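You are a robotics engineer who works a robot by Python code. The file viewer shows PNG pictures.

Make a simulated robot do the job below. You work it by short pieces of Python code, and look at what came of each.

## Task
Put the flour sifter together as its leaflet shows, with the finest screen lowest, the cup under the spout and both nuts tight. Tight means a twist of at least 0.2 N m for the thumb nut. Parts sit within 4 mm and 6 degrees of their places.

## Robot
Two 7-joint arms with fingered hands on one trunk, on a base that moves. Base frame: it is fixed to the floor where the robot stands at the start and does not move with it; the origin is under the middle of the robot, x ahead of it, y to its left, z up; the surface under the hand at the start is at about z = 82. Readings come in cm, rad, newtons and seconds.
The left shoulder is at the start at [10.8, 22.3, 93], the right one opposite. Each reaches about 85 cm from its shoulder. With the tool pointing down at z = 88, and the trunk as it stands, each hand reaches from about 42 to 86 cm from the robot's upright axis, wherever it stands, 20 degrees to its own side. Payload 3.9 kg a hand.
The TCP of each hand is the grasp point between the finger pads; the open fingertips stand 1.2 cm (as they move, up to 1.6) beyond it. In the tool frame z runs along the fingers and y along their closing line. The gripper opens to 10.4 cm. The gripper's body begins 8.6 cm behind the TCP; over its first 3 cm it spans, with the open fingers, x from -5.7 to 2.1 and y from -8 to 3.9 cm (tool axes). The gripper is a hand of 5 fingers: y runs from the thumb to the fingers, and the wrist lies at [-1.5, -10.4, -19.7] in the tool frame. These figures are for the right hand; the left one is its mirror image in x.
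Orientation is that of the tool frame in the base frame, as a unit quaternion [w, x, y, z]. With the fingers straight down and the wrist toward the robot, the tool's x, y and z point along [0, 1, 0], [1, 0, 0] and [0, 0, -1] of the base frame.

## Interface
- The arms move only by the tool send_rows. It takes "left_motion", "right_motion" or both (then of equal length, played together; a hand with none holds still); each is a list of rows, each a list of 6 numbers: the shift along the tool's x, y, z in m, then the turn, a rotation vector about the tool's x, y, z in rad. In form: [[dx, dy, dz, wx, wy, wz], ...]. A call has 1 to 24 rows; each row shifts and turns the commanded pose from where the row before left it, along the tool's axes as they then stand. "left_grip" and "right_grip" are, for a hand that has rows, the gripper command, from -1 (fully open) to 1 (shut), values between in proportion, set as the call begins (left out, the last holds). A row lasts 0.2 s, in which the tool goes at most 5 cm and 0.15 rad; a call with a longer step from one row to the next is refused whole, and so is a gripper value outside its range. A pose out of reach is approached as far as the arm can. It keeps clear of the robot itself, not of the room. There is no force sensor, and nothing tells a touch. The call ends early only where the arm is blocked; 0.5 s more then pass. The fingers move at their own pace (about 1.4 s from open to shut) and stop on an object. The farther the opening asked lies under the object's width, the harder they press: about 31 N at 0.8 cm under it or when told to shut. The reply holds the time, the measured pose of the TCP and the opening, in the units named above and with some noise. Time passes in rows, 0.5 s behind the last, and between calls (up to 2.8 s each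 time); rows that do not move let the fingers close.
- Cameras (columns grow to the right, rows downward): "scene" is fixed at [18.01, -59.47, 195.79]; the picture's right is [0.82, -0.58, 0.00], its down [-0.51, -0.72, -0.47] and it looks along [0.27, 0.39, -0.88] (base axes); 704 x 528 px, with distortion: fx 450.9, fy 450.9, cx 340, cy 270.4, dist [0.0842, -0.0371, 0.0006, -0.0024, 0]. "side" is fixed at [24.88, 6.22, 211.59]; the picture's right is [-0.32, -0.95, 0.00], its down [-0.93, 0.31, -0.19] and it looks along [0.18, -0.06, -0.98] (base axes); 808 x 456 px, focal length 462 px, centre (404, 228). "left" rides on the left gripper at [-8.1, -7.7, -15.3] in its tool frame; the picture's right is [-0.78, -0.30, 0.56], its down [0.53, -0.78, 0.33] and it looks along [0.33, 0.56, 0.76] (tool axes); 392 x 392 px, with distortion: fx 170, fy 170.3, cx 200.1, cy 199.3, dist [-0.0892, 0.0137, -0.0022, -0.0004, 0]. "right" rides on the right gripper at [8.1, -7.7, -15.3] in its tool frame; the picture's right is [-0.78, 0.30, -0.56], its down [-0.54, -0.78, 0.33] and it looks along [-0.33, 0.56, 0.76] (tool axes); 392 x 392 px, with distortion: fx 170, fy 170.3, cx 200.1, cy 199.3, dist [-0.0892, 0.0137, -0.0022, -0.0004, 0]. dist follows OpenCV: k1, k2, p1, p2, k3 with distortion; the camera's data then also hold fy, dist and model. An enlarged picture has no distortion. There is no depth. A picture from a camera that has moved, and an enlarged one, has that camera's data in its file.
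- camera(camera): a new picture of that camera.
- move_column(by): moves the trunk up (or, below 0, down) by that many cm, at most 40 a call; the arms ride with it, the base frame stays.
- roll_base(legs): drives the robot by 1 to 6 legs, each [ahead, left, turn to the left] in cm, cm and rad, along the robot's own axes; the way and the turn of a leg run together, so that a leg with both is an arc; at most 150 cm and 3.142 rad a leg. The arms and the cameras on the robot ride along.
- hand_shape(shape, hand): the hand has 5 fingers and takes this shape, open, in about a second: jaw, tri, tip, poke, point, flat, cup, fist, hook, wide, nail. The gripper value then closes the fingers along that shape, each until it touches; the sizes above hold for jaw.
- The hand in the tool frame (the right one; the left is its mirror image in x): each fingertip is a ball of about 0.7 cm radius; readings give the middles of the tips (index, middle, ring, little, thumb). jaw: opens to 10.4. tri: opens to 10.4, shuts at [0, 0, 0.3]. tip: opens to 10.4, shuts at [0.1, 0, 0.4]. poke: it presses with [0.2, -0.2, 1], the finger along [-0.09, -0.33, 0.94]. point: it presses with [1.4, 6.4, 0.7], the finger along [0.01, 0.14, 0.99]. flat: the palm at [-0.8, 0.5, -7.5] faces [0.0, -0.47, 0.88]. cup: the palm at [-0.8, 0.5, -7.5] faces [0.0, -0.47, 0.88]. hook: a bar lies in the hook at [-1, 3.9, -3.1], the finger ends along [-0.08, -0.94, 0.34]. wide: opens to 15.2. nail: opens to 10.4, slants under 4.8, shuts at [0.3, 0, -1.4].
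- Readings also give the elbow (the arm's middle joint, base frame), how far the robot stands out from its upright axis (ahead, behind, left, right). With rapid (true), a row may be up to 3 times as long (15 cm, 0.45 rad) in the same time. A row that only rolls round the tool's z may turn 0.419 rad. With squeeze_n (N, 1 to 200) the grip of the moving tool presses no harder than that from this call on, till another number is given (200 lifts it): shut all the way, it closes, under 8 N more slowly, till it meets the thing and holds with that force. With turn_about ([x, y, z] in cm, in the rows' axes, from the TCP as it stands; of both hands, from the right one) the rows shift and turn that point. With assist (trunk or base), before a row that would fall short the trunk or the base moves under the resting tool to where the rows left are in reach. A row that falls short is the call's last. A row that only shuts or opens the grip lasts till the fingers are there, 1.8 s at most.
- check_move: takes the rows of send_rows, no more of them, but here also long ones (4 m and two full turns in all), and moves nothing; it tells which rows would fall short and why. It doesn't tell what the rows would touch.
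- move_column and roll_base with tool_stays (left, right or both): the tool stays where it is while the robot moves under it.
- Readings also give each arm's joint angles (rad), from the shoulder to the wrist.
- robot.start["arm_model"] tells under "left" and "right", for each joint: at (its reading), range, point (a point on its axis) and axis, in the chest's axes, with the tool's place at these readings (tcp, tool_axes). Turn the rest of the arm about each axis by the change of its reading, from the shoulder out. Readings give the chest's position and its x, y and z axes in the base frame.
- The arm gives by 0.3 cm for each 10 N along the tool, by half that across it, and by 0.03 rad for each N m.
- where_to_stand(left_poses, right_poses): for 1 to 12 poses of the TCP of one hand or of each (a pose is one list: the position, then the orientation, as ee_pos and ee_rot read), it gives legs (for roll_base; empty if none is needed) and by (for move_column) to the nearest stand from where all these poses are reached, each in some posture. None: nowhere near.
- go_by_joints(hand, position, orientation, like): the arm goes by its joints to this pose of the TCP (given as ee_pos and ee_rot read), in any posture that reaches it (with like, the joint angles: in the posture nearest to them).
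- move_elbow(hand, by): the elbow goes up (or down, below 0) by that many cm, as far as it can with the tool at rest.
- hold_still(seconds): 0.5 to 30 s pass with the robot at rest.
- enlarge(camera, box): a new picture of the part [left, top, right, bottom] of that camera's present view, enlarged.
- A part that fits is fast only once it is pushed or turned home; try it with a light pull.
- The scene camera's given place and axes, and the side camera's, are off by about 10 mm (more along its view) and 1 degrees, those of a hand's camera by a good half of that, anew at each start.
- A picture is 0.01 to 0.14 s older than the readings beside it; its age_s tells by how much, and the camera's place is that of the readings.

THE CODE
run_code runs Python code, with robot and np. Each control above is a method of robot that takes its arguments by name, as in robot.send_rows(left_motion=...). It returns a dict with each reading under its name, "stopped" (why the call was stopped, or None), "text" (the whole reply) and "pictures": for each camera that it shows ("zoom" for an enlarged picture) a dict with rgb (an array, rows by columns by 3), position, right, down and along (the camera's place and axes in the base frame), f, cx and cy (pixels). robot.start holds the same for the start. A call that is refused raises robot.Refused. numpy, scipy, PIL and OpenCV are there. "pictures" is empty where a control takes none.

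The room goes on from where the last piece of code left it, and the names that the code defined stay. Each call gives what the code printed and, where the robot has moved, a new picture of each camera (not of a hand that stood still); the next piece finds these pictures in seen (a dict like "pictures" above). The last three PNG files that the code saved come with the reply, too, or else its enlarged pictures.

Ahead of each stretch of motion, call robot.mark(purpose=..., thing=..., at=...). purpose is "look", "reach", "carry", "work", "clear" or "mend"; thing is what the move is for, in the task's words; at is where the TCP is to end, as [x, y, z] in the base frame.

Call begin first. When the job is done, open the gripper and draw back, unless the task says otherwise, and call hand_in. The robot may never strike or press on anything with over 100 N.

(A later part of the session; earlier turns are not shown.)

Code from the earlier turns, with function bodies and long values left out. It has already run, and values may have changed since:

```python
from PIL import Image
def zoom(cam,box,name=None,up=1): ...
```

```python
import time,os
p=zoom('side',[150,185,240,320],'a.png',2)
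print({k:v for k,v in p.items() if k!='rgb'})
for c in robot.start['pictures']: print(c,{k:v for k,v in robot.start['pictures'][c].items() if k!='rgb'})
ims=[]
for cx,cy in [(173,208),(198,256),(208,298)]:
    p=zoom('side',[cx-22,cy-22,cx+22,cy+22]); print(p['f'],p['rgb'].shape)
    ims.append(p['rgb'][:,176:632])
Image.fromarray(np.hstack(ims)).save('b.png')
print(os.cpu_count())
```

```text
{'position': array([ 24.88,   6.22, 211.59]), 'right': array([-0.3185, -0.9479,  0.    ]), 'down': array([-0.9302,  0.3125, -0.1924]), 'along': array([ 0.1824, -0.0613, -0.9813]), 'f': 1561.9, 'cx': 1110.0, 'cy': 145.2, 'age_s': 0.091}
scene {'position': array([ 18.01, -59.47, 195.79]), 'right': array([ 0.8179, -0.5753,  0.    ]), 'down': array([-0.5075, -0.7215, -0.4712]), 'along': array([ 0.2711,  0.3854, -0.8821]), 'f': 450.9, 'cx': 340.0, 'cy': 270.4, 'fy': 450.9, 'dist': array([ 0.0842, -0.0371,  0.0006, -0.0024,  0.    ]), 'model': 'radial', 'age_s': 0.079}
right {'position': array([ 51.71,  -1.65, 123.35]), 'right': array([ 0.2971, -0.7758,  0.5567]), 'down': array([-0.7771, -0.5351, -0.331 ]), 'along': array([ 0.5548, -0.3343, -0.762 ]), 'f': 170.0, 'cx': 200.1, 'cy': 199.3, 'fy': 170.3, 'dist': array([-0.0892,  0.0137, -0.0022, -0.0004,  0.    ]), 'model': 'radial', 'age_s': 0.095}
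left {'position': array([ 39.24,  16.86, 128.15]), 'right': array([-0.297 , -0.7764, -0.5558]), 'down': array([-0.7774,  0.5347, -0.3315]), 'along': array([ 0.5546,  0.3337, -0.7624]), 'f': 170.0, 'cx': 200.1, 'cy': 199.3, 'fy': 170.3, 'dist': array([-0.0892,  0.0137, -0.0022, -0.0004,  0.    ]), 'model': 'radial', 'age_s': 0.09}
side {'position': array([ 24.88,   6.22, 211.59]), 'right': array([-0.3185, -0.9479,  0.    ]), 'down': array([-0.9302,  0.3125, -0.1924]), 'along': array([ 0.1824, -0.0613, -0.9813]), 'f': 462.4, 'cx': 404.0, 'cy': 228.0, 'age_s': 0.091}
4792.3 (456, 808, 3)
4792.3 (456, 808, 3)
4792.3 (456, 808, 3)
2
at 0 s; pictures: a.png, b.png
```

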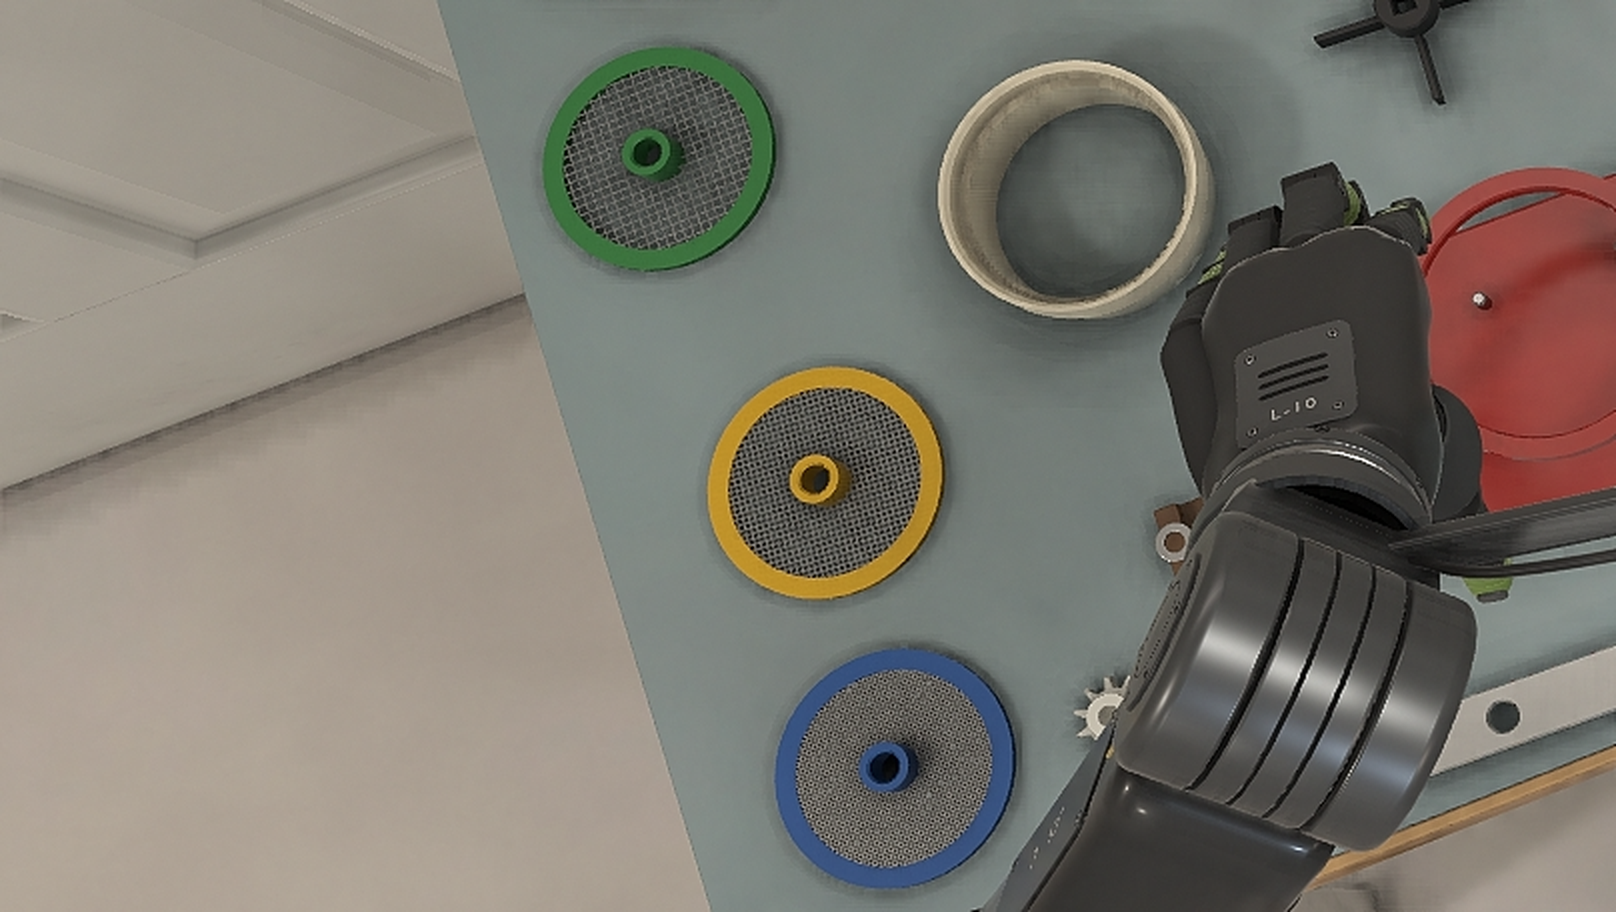

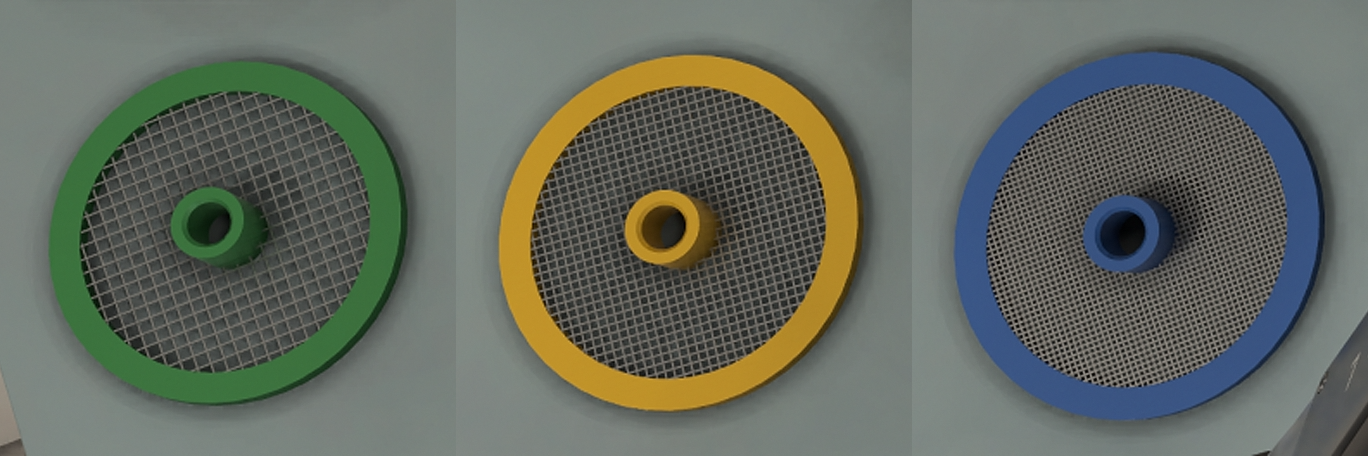

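```python
lib = r'''
import numpy as np, cv2, pickle, time
from PIL import Image, ImageDraw
from scipy.spatial.transform import Rotation as Rot, Slerp
from scipy.optimize import least_squares
np.set_printoptions(precision=3,suppress=True,linewidth=160)
A=lambda *x: np.array(x if len(x)>1 else x[0],float)
SIZE={'scene':(704,528),'side':(808,456),'left':(392,392),'right':(392,392)}
if 'CAL' not in globals(): CAL={c:np.zeros(6) for c in SIZE}
def orth(M):
    u,s,v=np.linalg.svd(M); return u@v
def mk(p,cam):
    R=orth(np.stack([p['right'],p['down'],p['along']],1))
    return dict(cam=cam,rgb=p['rgb'],p0=A(p['position']),R0=R,f=float(p['f']),fy=float(p.get('fy',p['f'])),cx=float(p['cx']),cy=float(p['cy']),dist=p.get('dist'))
def cpose(pic,cal=None):
    c=(cal or CAL)[pic['cam']]
    p=pic['p0']+pic['R0']@c[:3]; R=pic['R0']@Rot.from_rotvec(c[3:6]).as_matrix()
    if 'dd' in pic and cal is None:
        d=pic['dd']; p=p+d[:3]; R=Rot.from_rotvec(d[3:]).as_matrix()@R
    return p,R
def proj(pic,P,cal=None):
    p,R=cpose(pic,cal); q=(A(P)-p)@R
    x=q[...,0]/q[...,2]; y=q[...,1]/q[...,2]
    if pic.get('dist') is not None:
        k1,k2,p1,p2,k3=pic['dist']; r2=x*x+y*y; g=1+k1*r2+k2*r2*r2+k3*r2**3
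        x,y=x*g+2*p1*x*y+p2*(r2+2*x*x), y*g+p1*(r2+2*y*y)+2*p2*x*y
    return np.stack([pic['f']*x+pic['cx'],pic['fy']*y+pic['cy']],-1)
def ray(pic,uv):
    p,R=cpose(pic); uv=A(uv)
    if pic.get('dist') is not None:
        K=A([[pic['f'],0,pic['cx']],[0,pic['fy'],pic['cy']],[0,0,1]])
        xy=cv2.undistortPoints(uv.reshape(-1,1,2),K,A(pic['dist'])).reshape(uv.shape)
    else: xy=(uv-[pic['cx'],pic['cy']])/[pic['f'],pic['fy']]
    d=np.concatenate([xy,np.ones(xy.shape[:-1]+(1,))],-1)@R.T
    return p,d/np.linalg.norm(d,axis=-1,keepdims=True)
def onz(pic,uv,z):
    p,d=ray(pic,uv); return p+d*((z-p[2])/d[...,2])[...,None]
def tri(obs,verbose=False):
    M=np.zeros((3,3)); b=np.zeros(3); rs=[]
    for pic,uv in obs:
        p,d=ray(pic,uv); Q=np.eye(3)-np.outer(d,d); M+=Q; b+=Q@p; rs.append((p,Q))
    X=np.linalg.solve(M,b)
    if verbose: print('tri',X,'miss',A([np.linalg.norm(Q@(X-p)) for p,Q in rs]))
    return X
'''
open('lib.py','w').write(lib); exec(lib)
def zp(cam,box):
    return mk(robot.enlarge(camera=cam,box=[int(round(b)) for b in box])['pictures']['zoom'],cam)
t=time.time()
for b in [[0,0,98,98],[98,0,196,98],[147,147,245,245],[294,294,392,392]]:
    p=zp('right',b); print(b,p['f'],p['fy'],p['cx'],p['cy'],p['rgb'].shape,p['p0'],p['R0'][:,2])
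for b in [[0,0,176,132],[264,198,440,330]]:
    p=zp('scene',b); print(b,p['f'],p['fy'],p['cx'],p['cy'],p['rgb'].shape,p['p0'],p['R0'][:,2])
for b in [[0,0,202,114],[303,171,505,285]]:
    p=zp('side',b); print(b,p['f'],p['fy'],p['cx'],p['cy'],p['rgb'].shape,p['p0'],p['R0'][:,2])
print(time.time()-t)
Image.fromarray(zp('left',[150,140,310,300])['rgb']).resize((900,900),Image.LANCZOS).save('a.png')
```

```text
[0, 0, 98, 98] 540.4 540.4 736.8 730.4 (392, 392, 3) [ 51.71  -1.65 123.35] [ 0.555 -0.334 -0.762]
[98, 0, 196, 98] 544.7 544.7 389.3 725.0 (392, 392, 3) [ 51.71  -1.65 123.35] [ 0.555 -0.334 -0.762]
[147, 147, 245, 245] 670.0 670.0 212.6 208.6 (392, 392, 3) [ 51.71  -1.65 123.35] [ 0.555 -0.334 -0.762]
[294, 294, 392, 392] 522.9 522.9 -305.4 -309.5 (392, 392, 3) [ 51.71  -1.65 123.35] [ 0.555 -0.334 -0.762]
[0, 0, 176, 132] 1833.4 1833.4 1336.9 1066.0 (525, 704, 3) [ 18.01 -59.47 195.79] [ 0.271  0.385 -0.882]
[264, 198, 440, 330] 1796.2 1796.2 304.1 287.7 (525, 704, 3) [ 18.01 -59.47 195.79] [ 0.271  0.385 -0.882]
[0, 0, 202, 114] 1849.7 1849.7 1616.0 912.0 (456, 808, 3) [ 24.88   6.22 211.59] [ 0.182 -0.061 -0.981]
[303, 171, 505, 285] 1849.7 1849.7 404.0 228.0 (456, 808, 3) [ 24.88   6.22 211.59] [ 0.182 -0.061 -0.981]
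6.052336931228638
at 0 s; pictures: a.png
```

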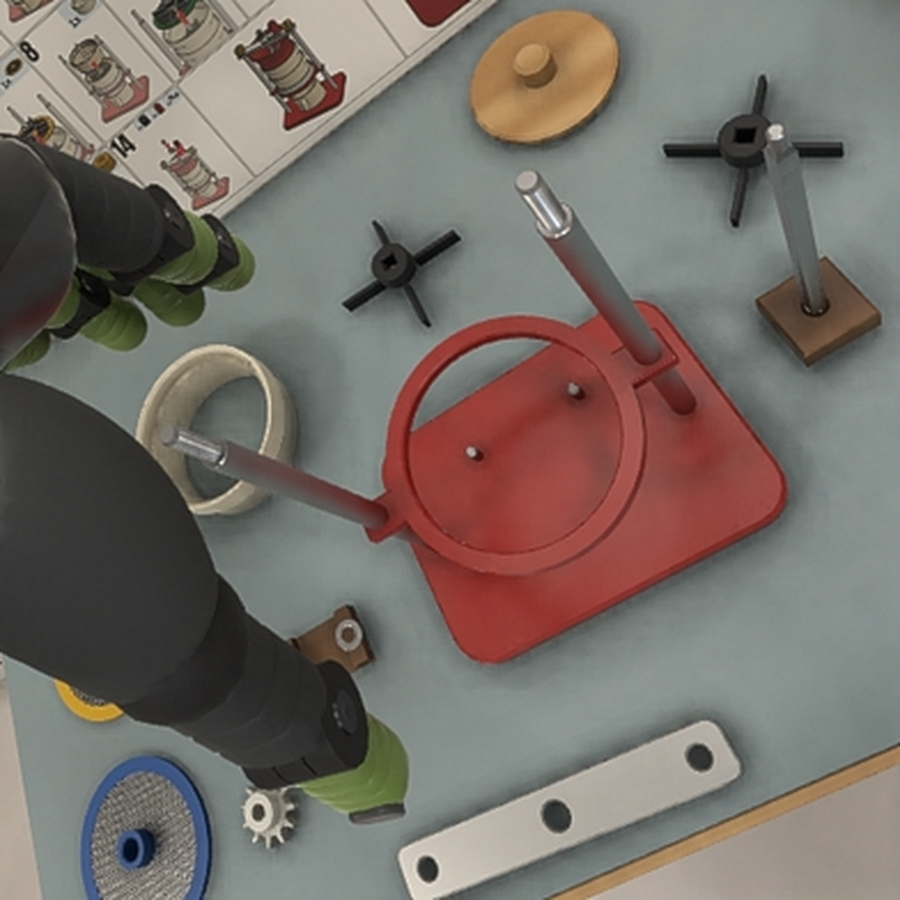

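```python
lib2 = r'''
def zp(cam,box):
    return mk(robot.enlarge(camera=cam,box=[int(round(b)) for b in box])['pictures']['zoom'],cam)
def base(cam): return mk(robot.camera(camera=cam)['pictures'][cam],cam)
def mosaic(cam,box=None,s=5):
    W,H=SIZE[cam]
    if box is None: box=[0,0,W,H]
    box=[max(0,box[0]),max(0,box[1]),min(W,box[2]),min(H,box[3])]
    tw,th=int(W/s),int(H/s)
    nx=max(1,int(np.ceil((box[2]-box[0]-tw)/(tw*.88)))+1); ny=max(1,int(np.ceil((box[3]-box[1]-th)/(th*.88)))+1)
    xs=np.linspace(box[0],box[2]-tw,nx) if nx>1 else [np.clip((box[0]+box[2]-tw)/2,0,W-tw)]
    ys=np.linspace(box[1],box[3]-th,ny) if ny>1 else [np.clip((box[1]+box[3]-th)/2,0,H-th)]
    T=[zp(cam,[int(x),int(y),int(x)+tw,int(y)+th]) for y in ys for x in xs]
    if len(T)==1: return T[0]
    f=max(t['f'] for t in T)
    ex=A([[-t['cx']/t['f'],-t['cy']/t['f'],(t['rgb'].shape[1]-t['cx'])/t['f'],(t['rgb'].shape[0]-t['cy'])/t['f']] for t in T])
    x0,y0=ex[:,0].min(),ex[:,1].min(); w=int((ex[:,2].max()-x0)*f); h=int((ex[:,3].max()-y0)*f)
    acc=np.zeros((h,w,3),np.float32); ws=np.zeros((h,w),np.float32); cx,cy=-x0*f,-y0*f
    for t in T:
        k=f/t['f']; M=A([[k,0,cx-k*t['cx']+.5*k-.5],[0,k,cy-k*t['cy']+.5*k-.5]])
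        hh,ww=t['rgb'].shape[:2]
        wt=(np.minimum(np.minimum(np.arange(hh)+1,hh-np.arange(hh))[:,None],np.minimum(np.arange(ww)+1,ww-np.arange(ww))[None,:]).clip(0,20)**2).astype(np.float32)
        wi=cv2.warpAffine(wt,M,(w,h)); acc+=cv2.warpAffine(t['rgb'],M,(w,h),flags=cv2.INTER_CUBIC,borderMode=cv2.BORDER_REPLICATE)*wi[...,None]; ws+=wi
    return dict(cam=cam,rgb=(acc/np.maximum(ws,1e-6)[...,None]).clip(0,255).astype(np.uint8),p0=np.mean([t['p0'] for t in T],0),R0=orth(np.mean([t['R0'] for t in T],0)),f=f,fy=f,cx=cx,cy=cy,dist=None)
NOM={c:mk(robot.start['pictures'][c],c) for c in SIZE}
def snap(cam,P,r=5,s=6):
    # sharp picture of the ball of radius r about P
    b=base(cam) if cam in('left','right') else NOM[cam]
    P=np.atleast_2d(A(P)); p,R=cpose(b)
    pts=np.concatenate([P+r*d for d in (R[:,0],-R[:,0],R[:,1],-R[:,1])]); uv=proj(b,pts)
    return mosaic(cam,[uv[:,0].min(),uv[:,1].min(),uv[:,0].max(),uv[:,1].max()],s)
def sample(pic,P):
    uv=proj(pic,P).astype(np.float32)-.5
    return cv2.remap(pic['rgb'],uv[...,0],uv[...,1],cv2.INTER_CUBIC)
class View:
    # plane through C with axes ex (right), ey (down), half size h cm, n px
    def __init__(s,pic,C,h,n=400,mode='top',gain=1.0):
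        s.pic=pic; s.C=A(C); s.h=h; s.n=n; s.k=n/(2*h); s.mode=mode
        if mode=='top': s.ex,s.ey=A(0,-1,0),A(-1,0,0)
        elif mode=='cam':
            p,R=cpose(pic); d=s.C-p; d/=np.linalg.norm(d); s.ex=np.cross(d,A(0,0,1)); s.ex/=np.linalg.norm(s.ex); s.ey=np.cross(d,s.ex)
        else: s.ex,s.ey=A(mode[0]),A(mode[1])
        g=(np.arange(n)+.5-n/2)/s.k
        s.raw=sample(pic,s.C+g[None,:,None]*s.ex+g[:,None,None]*s.ey)
        s.img=(255*(s.raw/255.)**(1/gain)).astype(np.uint8).copy()
    def P(s,uv):
        uv=A(uv); return s.C+((uv[...,0]-s.n/2)/s.k)[...,None]*s.ex+((uv[...,1]-s.n/2)/s.k)[...,None]*s.ey
    def obs(s,uv): return (s.pic,proj(s.pic,s.P(uv)))
    def uv(s,P):
        p,R=cpose(s.pic); P=A(P); nrm=np.cross(s.ex,s.ey); d=P-p; X=p+d*(((s.C-p)@nrm)/(d@nrm))[...,None]-s.C
        return np.stack([X@s.ex,X@s.ey],-1)*s.k+s.n/2
    def line(s,P,col=(0,255,255),closed=False):
        cv2.polylines(s.img,[np.round((s.uv(P)-.5)*16).astype(np.int32)],closed,col,1,cv2.LINE_AA,4); return s
    def circ(s,C,r,col=(0,255,255),ax=None,dots=36):
        for q in s.uv(circle(C,r,ax,dots)): cv2.circle(s.img,tuple(np.round((q-.5)*16).astype(int).tolist()),14,col,-1,cv2.LINE_AA,4)
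        return s
    def mark(s,P,col=(255,0,255)):
        for q in np.atleast_2d(s.uv(P)):
            for d in (A(5,0),A(0,5)): cv2.line(s.img,tuple(np.round((q-.5-d)*16).astype(int).tolist()),tuple(np.round((q-.5+d)*16).astype(int).tolist()),col,1,cv2.LINE_AA,4)
        return s
    def grid(s,step=1):
        o=s.img.copy()
        for v in np.arange(np.ceil((s.C[0]-s.h)/step)*step,s.C[0]+s.h,step):
            y=int((s.C[0]-v)*s.k+s.n/2); cv2.line(o,(0,y),(s.n,y),(255,255,0),1); cv2.putText(s.img,'%g'%v,(2,y-2),0,.4,(255,255,0),1); cv2.putText(o,'%g'%v,(2,y-2),0,.4,(255,255,0),1)
        for v in np.arange(np.ceil((s.C[1]-s.h)/step)*step,s.C[1]+s.h,step):
            x=int((s.C[1]-v)*s.k+s.n/2); cv2.line(o,(x,0),(x,s.n),(255,255,0),1); cv2.putText(s.img,'%g'%v,(x+2,12),0,.4,(255,255,0),1); cv2.putText(o,'%g'%v,(x+2,12),0,.4,(255,255,0),1)
        s.img=cv2.addWeighted(s.img,.75,o,.25,0); return s
def circle(C,r,ax=None,n=36):
    t=np.arange(n)*2*np.pi/n
    if ax is None: u,v=A(1,0,0),A(0,1,0)
    else:
        ax=A(ax)/np.linalg.norm(ax); u=A(1,0,0)-ax*ax[0]; u/=np.linalg.norm(u); v=np.cross(ax,u)
    return A(C)+r*(np.cos(t)[:,None]*u+np.sin(t)[:,None]*v)
def show(vs,name='a.png',cols=None):
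    ims=[v.img if hasattr(v,'img') else v for v in vs]; cols=cols or len(ims)
    while len(ims)%cols: ims.append(np.zeros_like(ims[0]))
    Image.fromarray(np.vstack([np.hstack(ims[i:i+cols]) for i in range(0,len(ims),cols)])).save(name)
'''
open('lib2.py','w').write(lib2); exec(lib2)
t=time.time()
M0={}
M0['scene']=mosaic('scene',[140,0,704,528],5)
M0['side']=mosaic('side',[115,0,715,400],5)
print(time.time()-t)
M0['left']=mosaic('left',[100,20,392,345],5)
M0['right']=mosaic('right',[0,0,340,375],5)
print(time.time()-t)
pickle.dump(M0,open('M0.pkl','wb'))
show([View(M0['side'],[68,28,82],42,1260).grid(5)],'a.png')
show([View(M0['scene'],[68,-45,82],42,1260).grid(5)],'b.png')
```

```text
128.87569212913513
194.1213240623474
at 0 s; pictures: a.png, b.png
```

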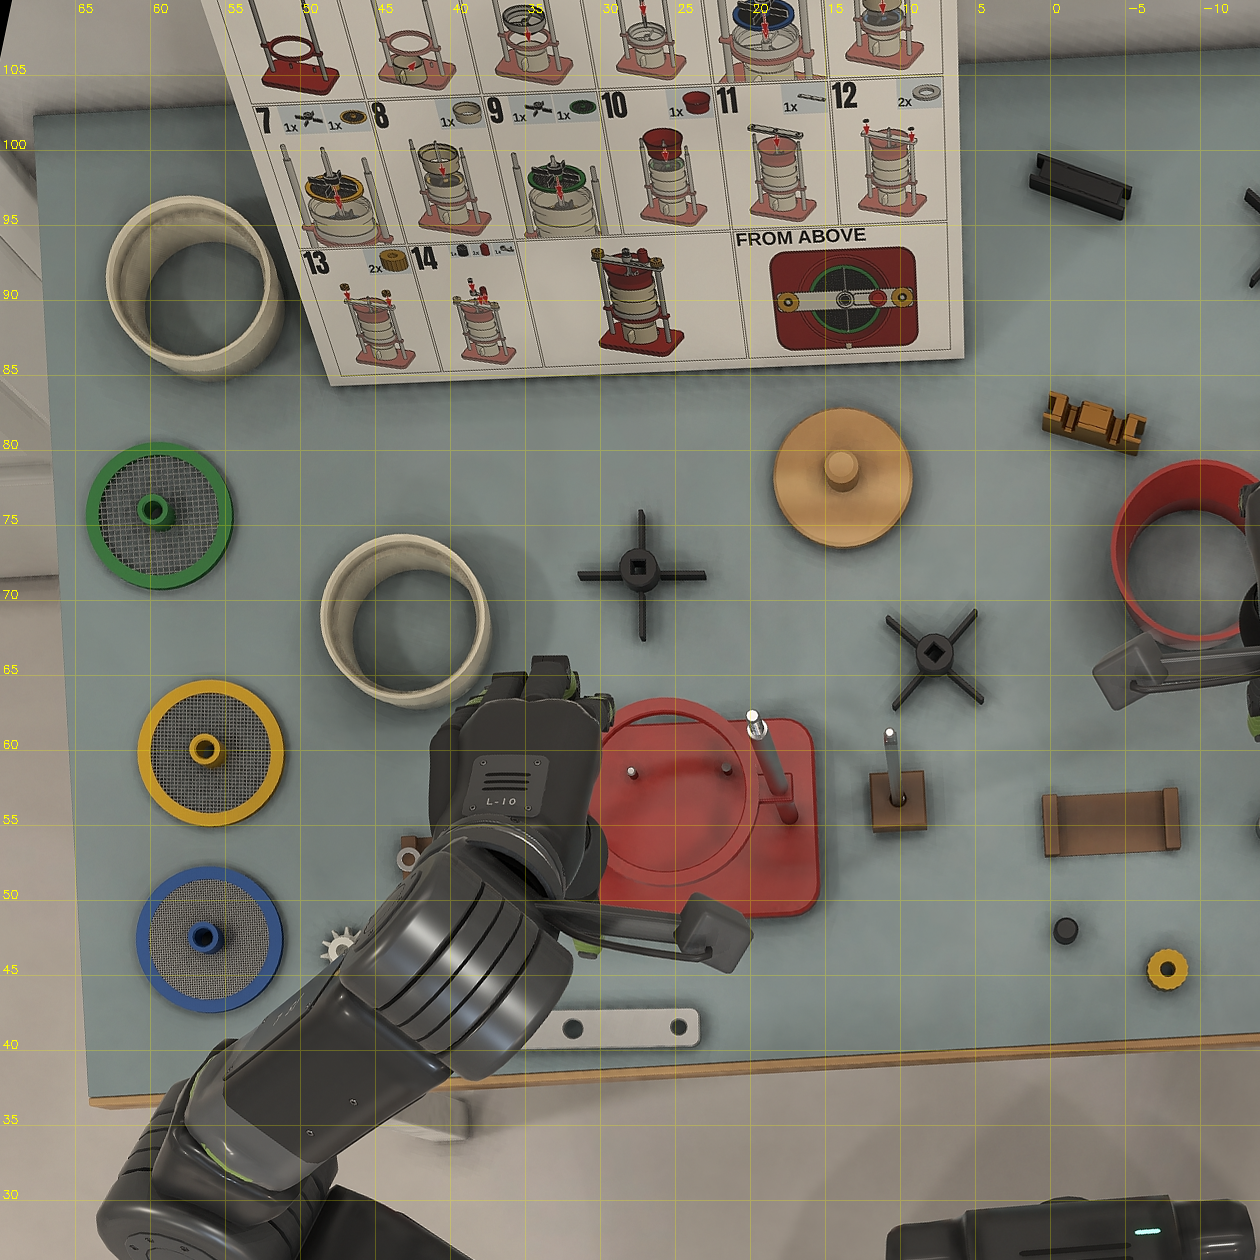

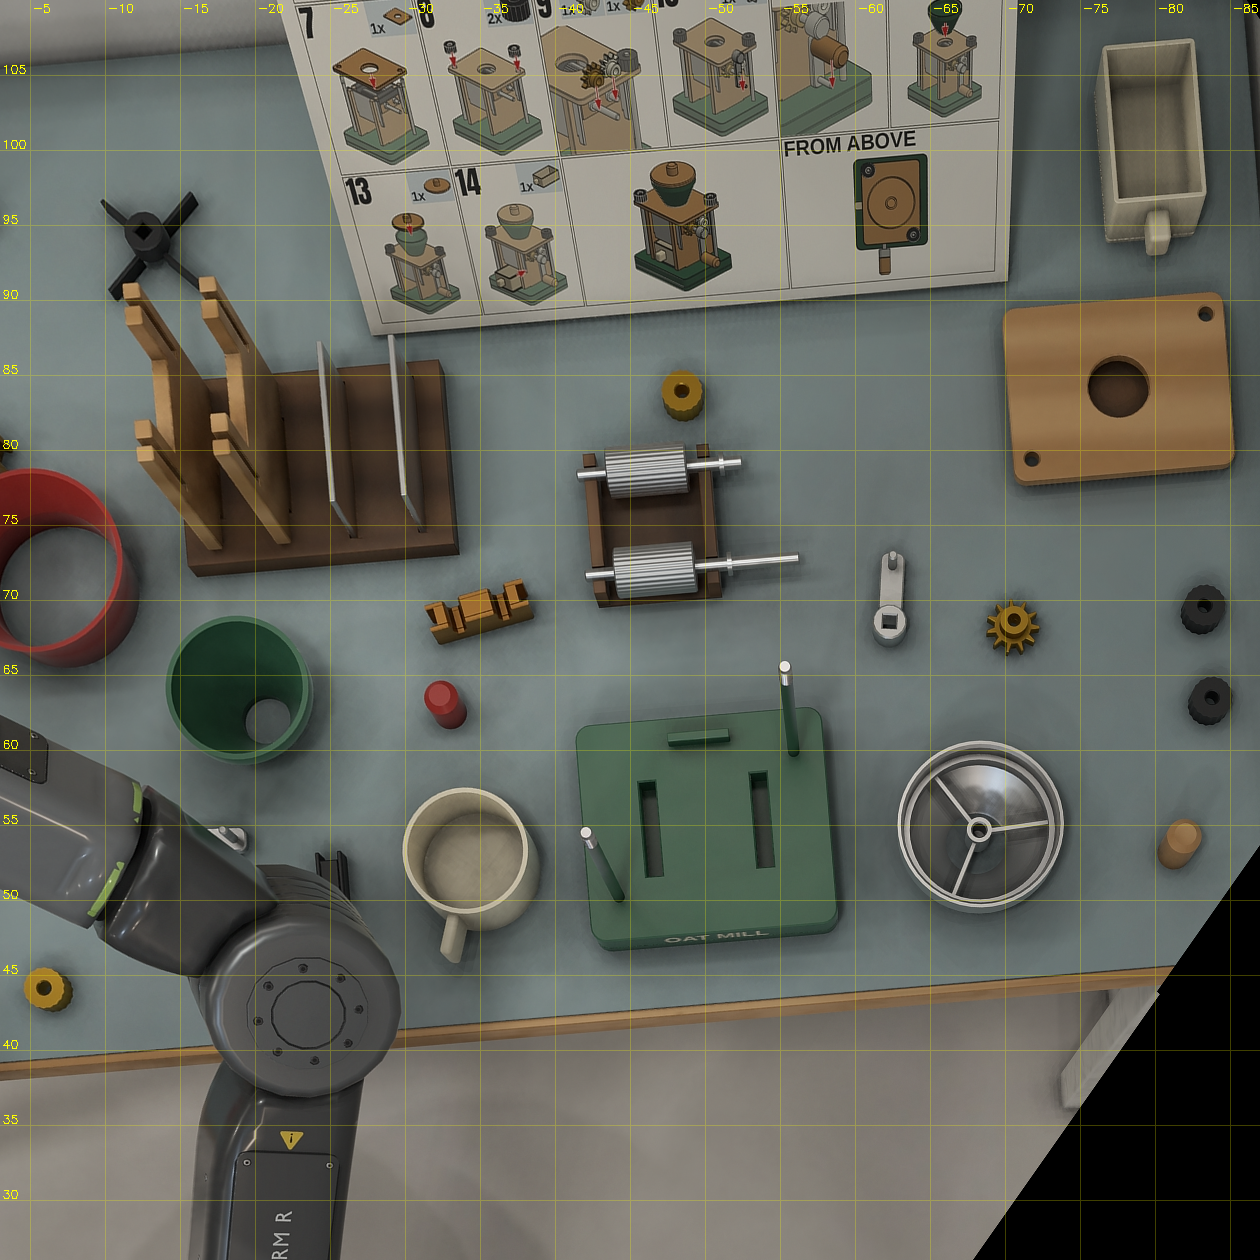

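```python
show([View(M0['left'],[68,22,82],45,900).grid(5),View(M0['right'],[68,-12,82],45,900).grid(5)],'a.png')
show([View(M0['scene'],[68,25,82],45,900).grid(5),View(M0['side'],[68,-45,82],45,900).grid(5)],'b.png')
```

```text
at 0 s; pictures: a.png, b.png
```

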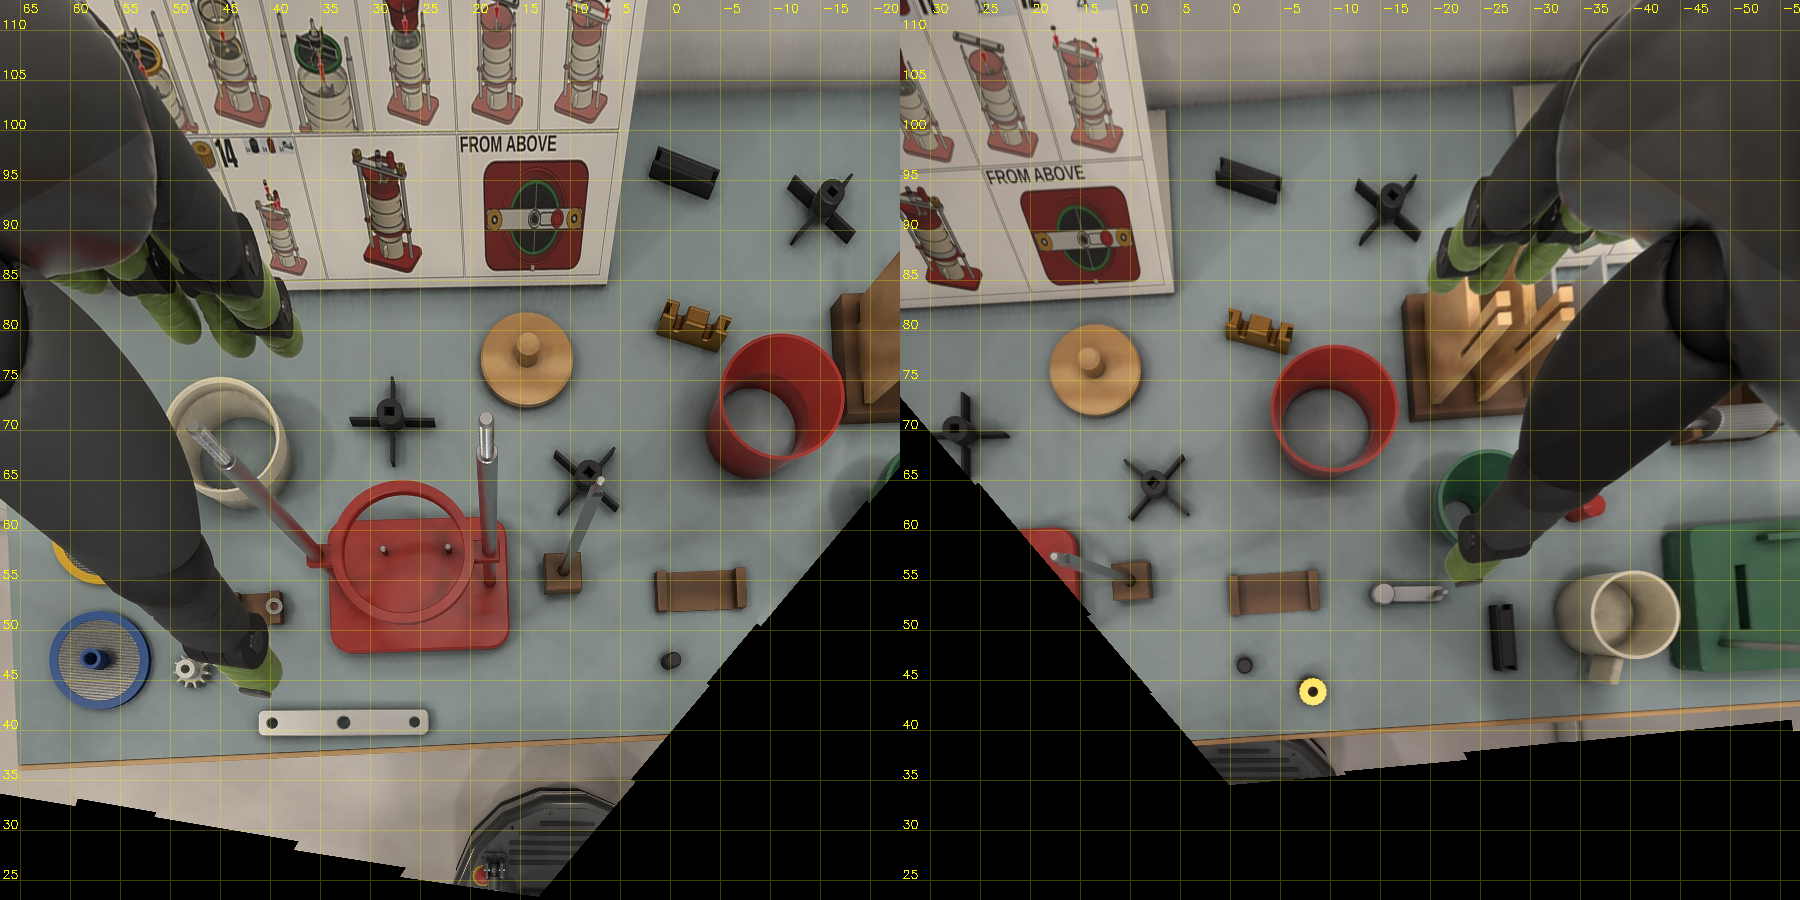

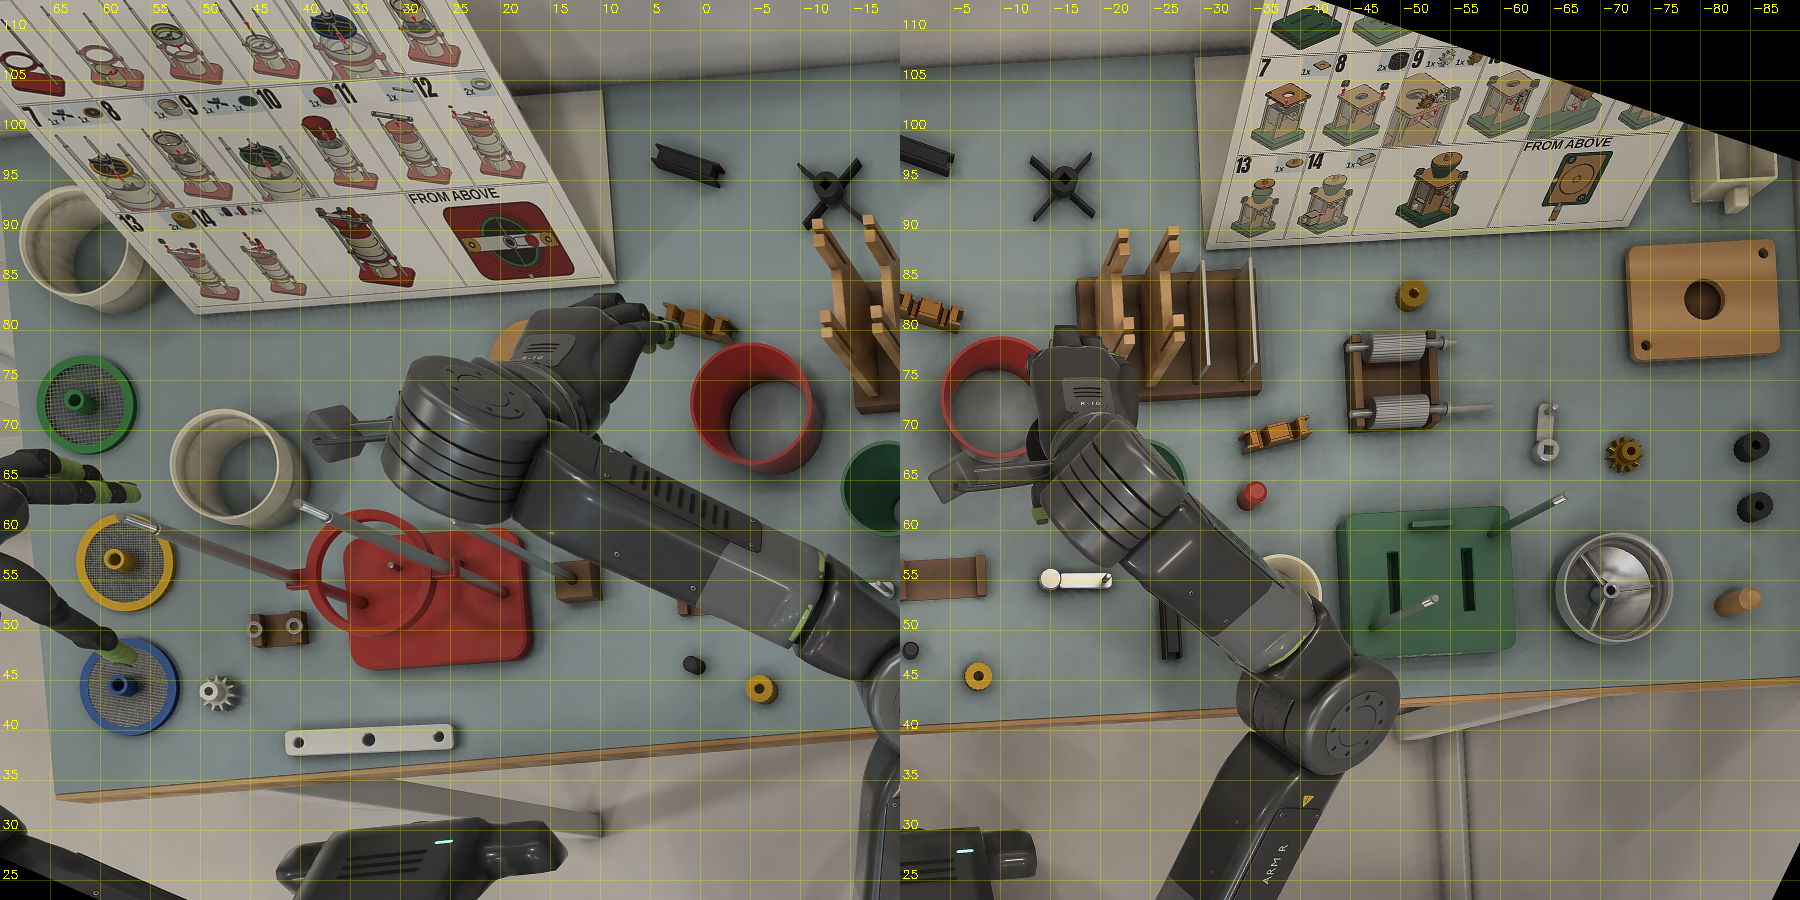

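```python
lib3 = r'''
from scipy.sparse import lil_matrix
CAMS=['scene','side','left','right']
def BA(OBS,extra=None,verbose=True,fixed=None):
    # OBS: name -> list of (pic, uv, sigma_cm)
    names=[n for n in OBS if len(OBS[n])>1]
    X0=A([tri([(o[0],o[1]) for o in OBS[n]]) for n in names])
    pics={}
    for i,n in enumerate(names):
        for o in OBS[n]: pics.setdefault(id(o[0]),[o[0],[],[],[]]); e=pics[id(o[0])]; e[1].append(i); e[2].append(o[1]); e[3].append(o[2])
    L=[(e[0],np.array(e[1]),A(e[2]),A(e[3])) for e in pics.values()]
    hand=[k for k,l in enumerate(L) if l[0]['cam'] in('left','right')]
    sig={'scene':A(.7,.7,1.2,.012,.012,.012),'side':A(.7,.7,1.2,.012,.012,.012),'left':A(.4,.4,.6,.007,.007,.007),'right':A(.4,.4,.6,.007,.007,.007)}
    sd=A(.03,.03,.03,.001,.001,.001)
    nh=len(hand); o0=24+6*nh
    def unpack(x): return {c:x[6*i:6*i+6] for i,c in enumerate(CAMS)},x[24:o0].reshape(-1,6),x[o0:].reshape(-1,3)
    def f(x):
        cal,D,X=unpack(x); r=[cal[c]/sig[c] for c in CAMS]+[(D/sd).ravel()]
        for k,(pic,ii,uv,s) in enumerate(L):
            p,R=cpose(pic,cal)
            if k in hand:
                d=D[hand.index(k)]; p=p+d[:3]; R=Rot.from_rotvec(d[3:]).as_matrix()@R
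            q=(X[ii]-p)@R; xy=(uv-[pic['cx'],pic['cy']])/pic['f']
            dd=np.c_[xy,np.ones(len(xy))]; dd/=np.linalg.norm(dd,axis=1,keepdims=True)
            e1=np.cross(dd,[0,1,0]); e1/=np.linalg.norm(e1,axis=1,keepdims=True); e2=np.cross(dd,e1)
            r.append((np.c_[(q*e1).sum(1),(q*e2).sum(1)]/s[:,None]).ravel())
        if extra: r.append(A(extra(dict(zip(names,X)),cal)))
        return np.concatenate(r)
    x0=np.concatenate([CAL[c] for c in CAMS]+[np.zeros(6*nh),X0.ravel()])
    sol=least_squares(f,x0,loss='soft_l1',f_scale=2.0,x_scale='jac',max_nfev=40)
    cal,D,X=unpack(sol.x)
    for c in CAMS: CAL[c]=cal[c].copy()
    for k,d in zip(hand,D): L[k][0]['dd']=d.copy()
    PT=dict(zip(names,X))
    if verbose:
        C=np.linalg.pinv(sol.jac.T@sol.jac); sg=np.sqrt(np.diag(C))
        for i,c in enumerate(CAMS): print(c,CAL[c][:3],CAL[c][3:]*1000,'+-',sg[6*i:6*i+3],sg[6*i+3:6*i+6]*1000)
        for j,n in enumerate(names):
            if n.startswith('_'): continue
            e=[]
            for o in OBS[n]:
                p,d=ray(o[0],o[1]); v=PT[n]-p; e.append(np.linalg.norm(v-d*(v@d)))
            print(n,np.round(PT[n],2),'sd',np.round(sg[o0+3*j:o0+3*j+3],2),'miss',np.round(e,2))
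    return PT
def fitcirc(pic,C,r,tol=.15,sign=0,ax=None,arc=None,fixr=False,it=3,ch=None):
    # circle in the plane through C; sign>0: brighter outside. gives centre, radius, rms, share of inliers
    C=A(C).copy(); n=120
    U=circle(A(0,0,0),1,ax,n); u,v=U[0],U[n//4]; t=np.arange(n)*360/n
    use=np.ones(n,bool)
    if arc is not None:
        use[:]=False
        for a0,a1 in np.atleast_2d(arc): use|=((t-a0)%360)<=((a1-a0)%360)
    for k in range(it):
        tl=tol*(1,.6,.45,.45,.45)[k]; tl=max(tl,min(tol,.07))
        rr=r+np.linspace(-tl-.04,tl+.04,61); im=sample(pic,C+U[:,None,:]*rr[None,:,None]).astype(np.float32)
        if ch is not None: im=(im@A(ch).astype(np.float32))[...,None]
        from scipy.ndimage import gaussian_filter1d
        g=gaussian_filter1d(gaussian_filter1d(im,.015/(rr[1]-rr[0]),axis=1,order=1),1,axis=0,mode='wrap')
        g=np.linalg.norm(g,axis=2) if sign==0 else sign*g.sum(2)
        j=g[:,3:-3].argmax(1)+3; w=g[np.arange(n),j]
        Q=np.c_[np.cos(np.radians(t)),np.sin(np.radians(t))]*rr[j][:,None]; ok=use&(w>.25*np.percentile(w[use],70))
        def res(x): return np.linalg.norm(Q[ok]-x[:2],axis=1)-(r if fixr else x[2])
        best=None; rng=np.random.default_rng(0)
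        for _ in range(150):
            idx=rng.choice(np.nonzero(ok)[0],3,replace=False); Mx=np.c_[Q[idx]/np.linalg.norm(Q[idx],axis=1,keepdims=True),np.ones(3)]
            if abs(np.linalg.det(Mx))<.02: continue
            x=np.linalg.solve(Mx,np.linalg.norm(Q[idx],axis=1)); sc=np.minimum(np.abs(res(x)),.03).sum()
            if best is None or sc<best[0]: best=(sc,x)
        s=least_squares(res,best[1] if best else [0,0,r],loss='cauchy',f_scale=.015)
        C=C+s.x[0]*u+s.x[1]*v
        if not fixr: r=s.x[2]
    e=np.abs(res(s.x)); return C,r,float(np.sqrt(np.mean(e[e<.04]**2))),float((e<.03).sum()/use.sum())
'''
open('lib3.py','w').write(lib3); exec(lib3)
def mkv(cam,cx,cy,k,n,off=0):
    return lambda u,v:(M0[cam],proj(M0[cam],A(cx+(n/2-v)/k,cy+(n/2-(u-off))/k,82)),.1)
Lf=mkv('left',68,22,10,900); Rt=mkv('right',68,-12,10,900,900); Sb=mkv('scene',68,25,10,900); Db=mkv('side',68,-45,10,900,900); D1=mkv('side',68,28,15,1260); S2=mkv('scene',68,-45,15,1260)
OB={'blue':[Lf(91,659),Sb(120,686),D1(204,937)],'yellow':[Sb(114,559),D1(204,750)],'green':[Sb(74,401),D1(152,510)],
'barM':[Lf(343.5,722),Sb(368.5,740),D1(572,1028)],'barR':[Lf(414.5,721.5),Sb(438.5,737),D1(678,1027)],'barL':[Lf(272,723),Sb(298.5,742.5)],
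'padA':[Lf(389,411),Rt(954,428),D1(638,567)],'padB':[Lf(588,472),Rt(1152,483),D1(934,652)],'padC':[Lf(832,191),Rt(1394,194),Sb(825,185),Db(1064,179)],
'lid':[Lf(528,342),Rt(1088,358),D1(841,465)],'postR':[Lf(486,418),Sb(298,503),D1(752,716)],'postL':[Lf(192,427),Sb(122,517)],
'shaft':[Lf(600,480),Rt(1053,556),D1(889,732)],'cap':[Lf(673,659),Rt(1244,664),Sb(692,664),D1(1066,929)],'nut1':[Rt(1313,691),Sb(759,688),D1(1167,969)],
'nut2':[S2(682,391),Db(1413,293)],'crank':[S2(889,621),Db(1548,450)],'funnel':[S2(979,829),Db(1610,590)],
'lfBR':[Lf(607,284),Rt(1175,292),Sb(616,283),D1(964,358)],'lfBL':[Sb(196,314),D1(331,385)],
'gp1':[S2(785,666),Db(1565,497)],'gp2':[S2(586,832),Db(1435,599)],'bh1':[S2(1031,458),Db(1646,345)],'bh2':[S2(1205,313),Db(1763,253)],'tc':[Sb(56,794),D1(89,1098)],
'knob':[S2(440,695),Db(1256,491)],'washR':[Lf(274,606),Sb(294,626)],'washL':[Sb(254,629),D1(408,859)],'pinL':[Lf(384,549),Sb(391,565),D1(631,771)],'pinR':[Lf(448,547),D1(726,768)]}
PT=BA(OB)
```

```text
scene [0.753 0.606 0.575] [-2.729  0.858 28.012] +- [0.518 0.562 0.866] [4.637 4.165 5.764]
side [-0.182  0.032  0.544] [-7.649  2.753 -2.303] +- [0.469 0.466 0.784] [4.482 4.418 5.365]
left [ 0.073  0.217 -0.248] [  0.447   8.777 -15.62 ] +- [0.307 0.313 0.409] [4.474 4.894 5.805]
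right [ 0.042 -0.268 -0.371] [ 3.407  0.721 11.544] +- [0.314 0.321 0.427] [5.377 5.145 5.937]
blue [46.21 55.94 82.79] sd [0.48 0.66 0.8 ] miss [0.08 0.08 0.04]
yellow [58.56 55.85 82.92] sd [0.53 0.67 0.83] miss [0.05 0.05]
green [74.23 59.26 82.9 ] sd [0.63 0.71 0.86] miss [0.01 0.01]
barM [40.33 31.77 82.31] sd [0.42 0.47 0.74] miss [0.03 0.06 0.03]
barR [40.43 24.75 82.37] sd [0.41 0.43 0.72] miss [0.05 0.05 0.  ]
barL [40.2  38.76 82.32] sd [0.44 0.58 0.83] miss [0.01 0.01]
padA [70.21 27.19 83.82] sd [0.53 0.44 0.71] miss [0.02 0.02 0.03]
padB [64.75  7.93 83.69] sd [0.49 0.37 0.72] miss [0.04 0.05 0.08]
padC [ 92.72 -15.75  83.65] sd [0.68 0.46 0.7 ] miss [0.01 0.05 0.01 0.03]
lid [76.69 13.93 84.27] sd [0.57 0.4  0.71] miss [0.03 0.05 0.03]
postR [ 54.35  17.38 105.97] sd [0.39 0.34 0.52] miss [0.02 0.01 0.03]
postL [ 53.72  31.48 105.78] sd [0.46 0.51 0.63] miss [0.04 0.04]
shaft [55.36 10.27 99.11] sd [0.4  0.33 0.57] miss [0.05 0.04 0.03]
cap [46.9  -0.85 82.7 ] sd [0.41 0.37 0.66] miss [0.01 0.05 0.06 0.02]
nut1 [44.25 -7.54 83.03] sd [0.41 0.39 0.67] miss [0.08 0.02 0.05]
nut2 [ 82.11 -50.39  82.66] sd [0.68 0.67 0.8 ] miss [0.01 0.01]
crank [ 66.52 -63.53  83.21] sd [0.63 0.76 0.83] miss [0.01 0.01]
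funnel [ 52.49 -68.96  84.48] sd [0.59 0.8  0.85] miss [0.01 0.01]
lfBR [84.73  5.9  81.98] sd [0.61 0.4  0.71] miss [0.03 0.03 0.05 0.02]
lfBL [82.91 47.8  81.93] sd [0.67 0.62 0.84] miss [0.03 0.03]
gp1 [ 57.8  -57.11  97.76] sd [0.54 0.68 0.68] miss [0.09 0.09]
gp2 [ 48.73 -45.63  98.08] sd [0.47 0.58 0.63] miss [0. 0.]
bh1 [ 76.76 -73.01  83.34] sd [0.72 0.86 0.88] miss [0.01 0.01]
bh2 [ 85.86 -84.54  83.22] sd [0.83 0.99 0.94] miss [0. 0.]
tc [35.81 64.12 81.43] sd [0.5  0.75 0.87] miss [0.06 0.06]
knob [ 62.06 -34.4   84.42] sd [0.52 0.52 0.72] miss [0.02 0.02]
washR [51.66 38.53 82.62] sd [0.48 0.59 0.86] miss [0.01 0.01]
washL [51.45 42.53 82.6 ] sd [0.47 0.55 0.78] miss [0.01 0.01]
pinL [56.88 27.55 84.06] sd [0.46 0.44 0.72] miss [0.06 0.02 0.04]
pinR [57.07 21.39 84.18] sd [0.55 0.41 1.16] miss [0. 0.]
at 0 s; pictures: none, as the robot has not moved
```

```python
show([View(M0['left'],[55.4,10.3,98],2,450,'cam',1.3),View(M0['right'],[55.4,10.3,98],2,450,'cam',1.3),View(M0['side'],[55.4,10.3,98],2,450,'cam',1.3),View(M0['scene'],[55.4,10.3,98],2,450,'cam',1.3),
View(M0['left'],[55.4,10.3,84],3,450,'cam',1.3),View(M0['right'],[55.4,10.3,84],3,450,'cam',1.3),View(M0['side'],[55.4,10.3,84],3,450,'cam',1.3),View(M0['scene'],[55.4,10.3,84],3,450,'cam',1.3)],'a.png',4)
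show([View(M0['scene'],[52.5,-69,84],7,600,'cam',1.2),View(M0['side'],[52.5,-69,84],7,600,'cam',1.2),View(M0['right'],[50.5,-36.5,84.5],7,600,'cam',1.2),
View(M0['scene'],[50.5,-36.5,84.5],7,600,'cam',1.2),View(M0['scene'],[67,42.5,84],7,600,'cam',1.2),View(M0['left'],[70,-8.5,84],7,600,'cam',1.2)],'b.png',3)
```

```text
at 0 s; pictures: a.png, b.png
```

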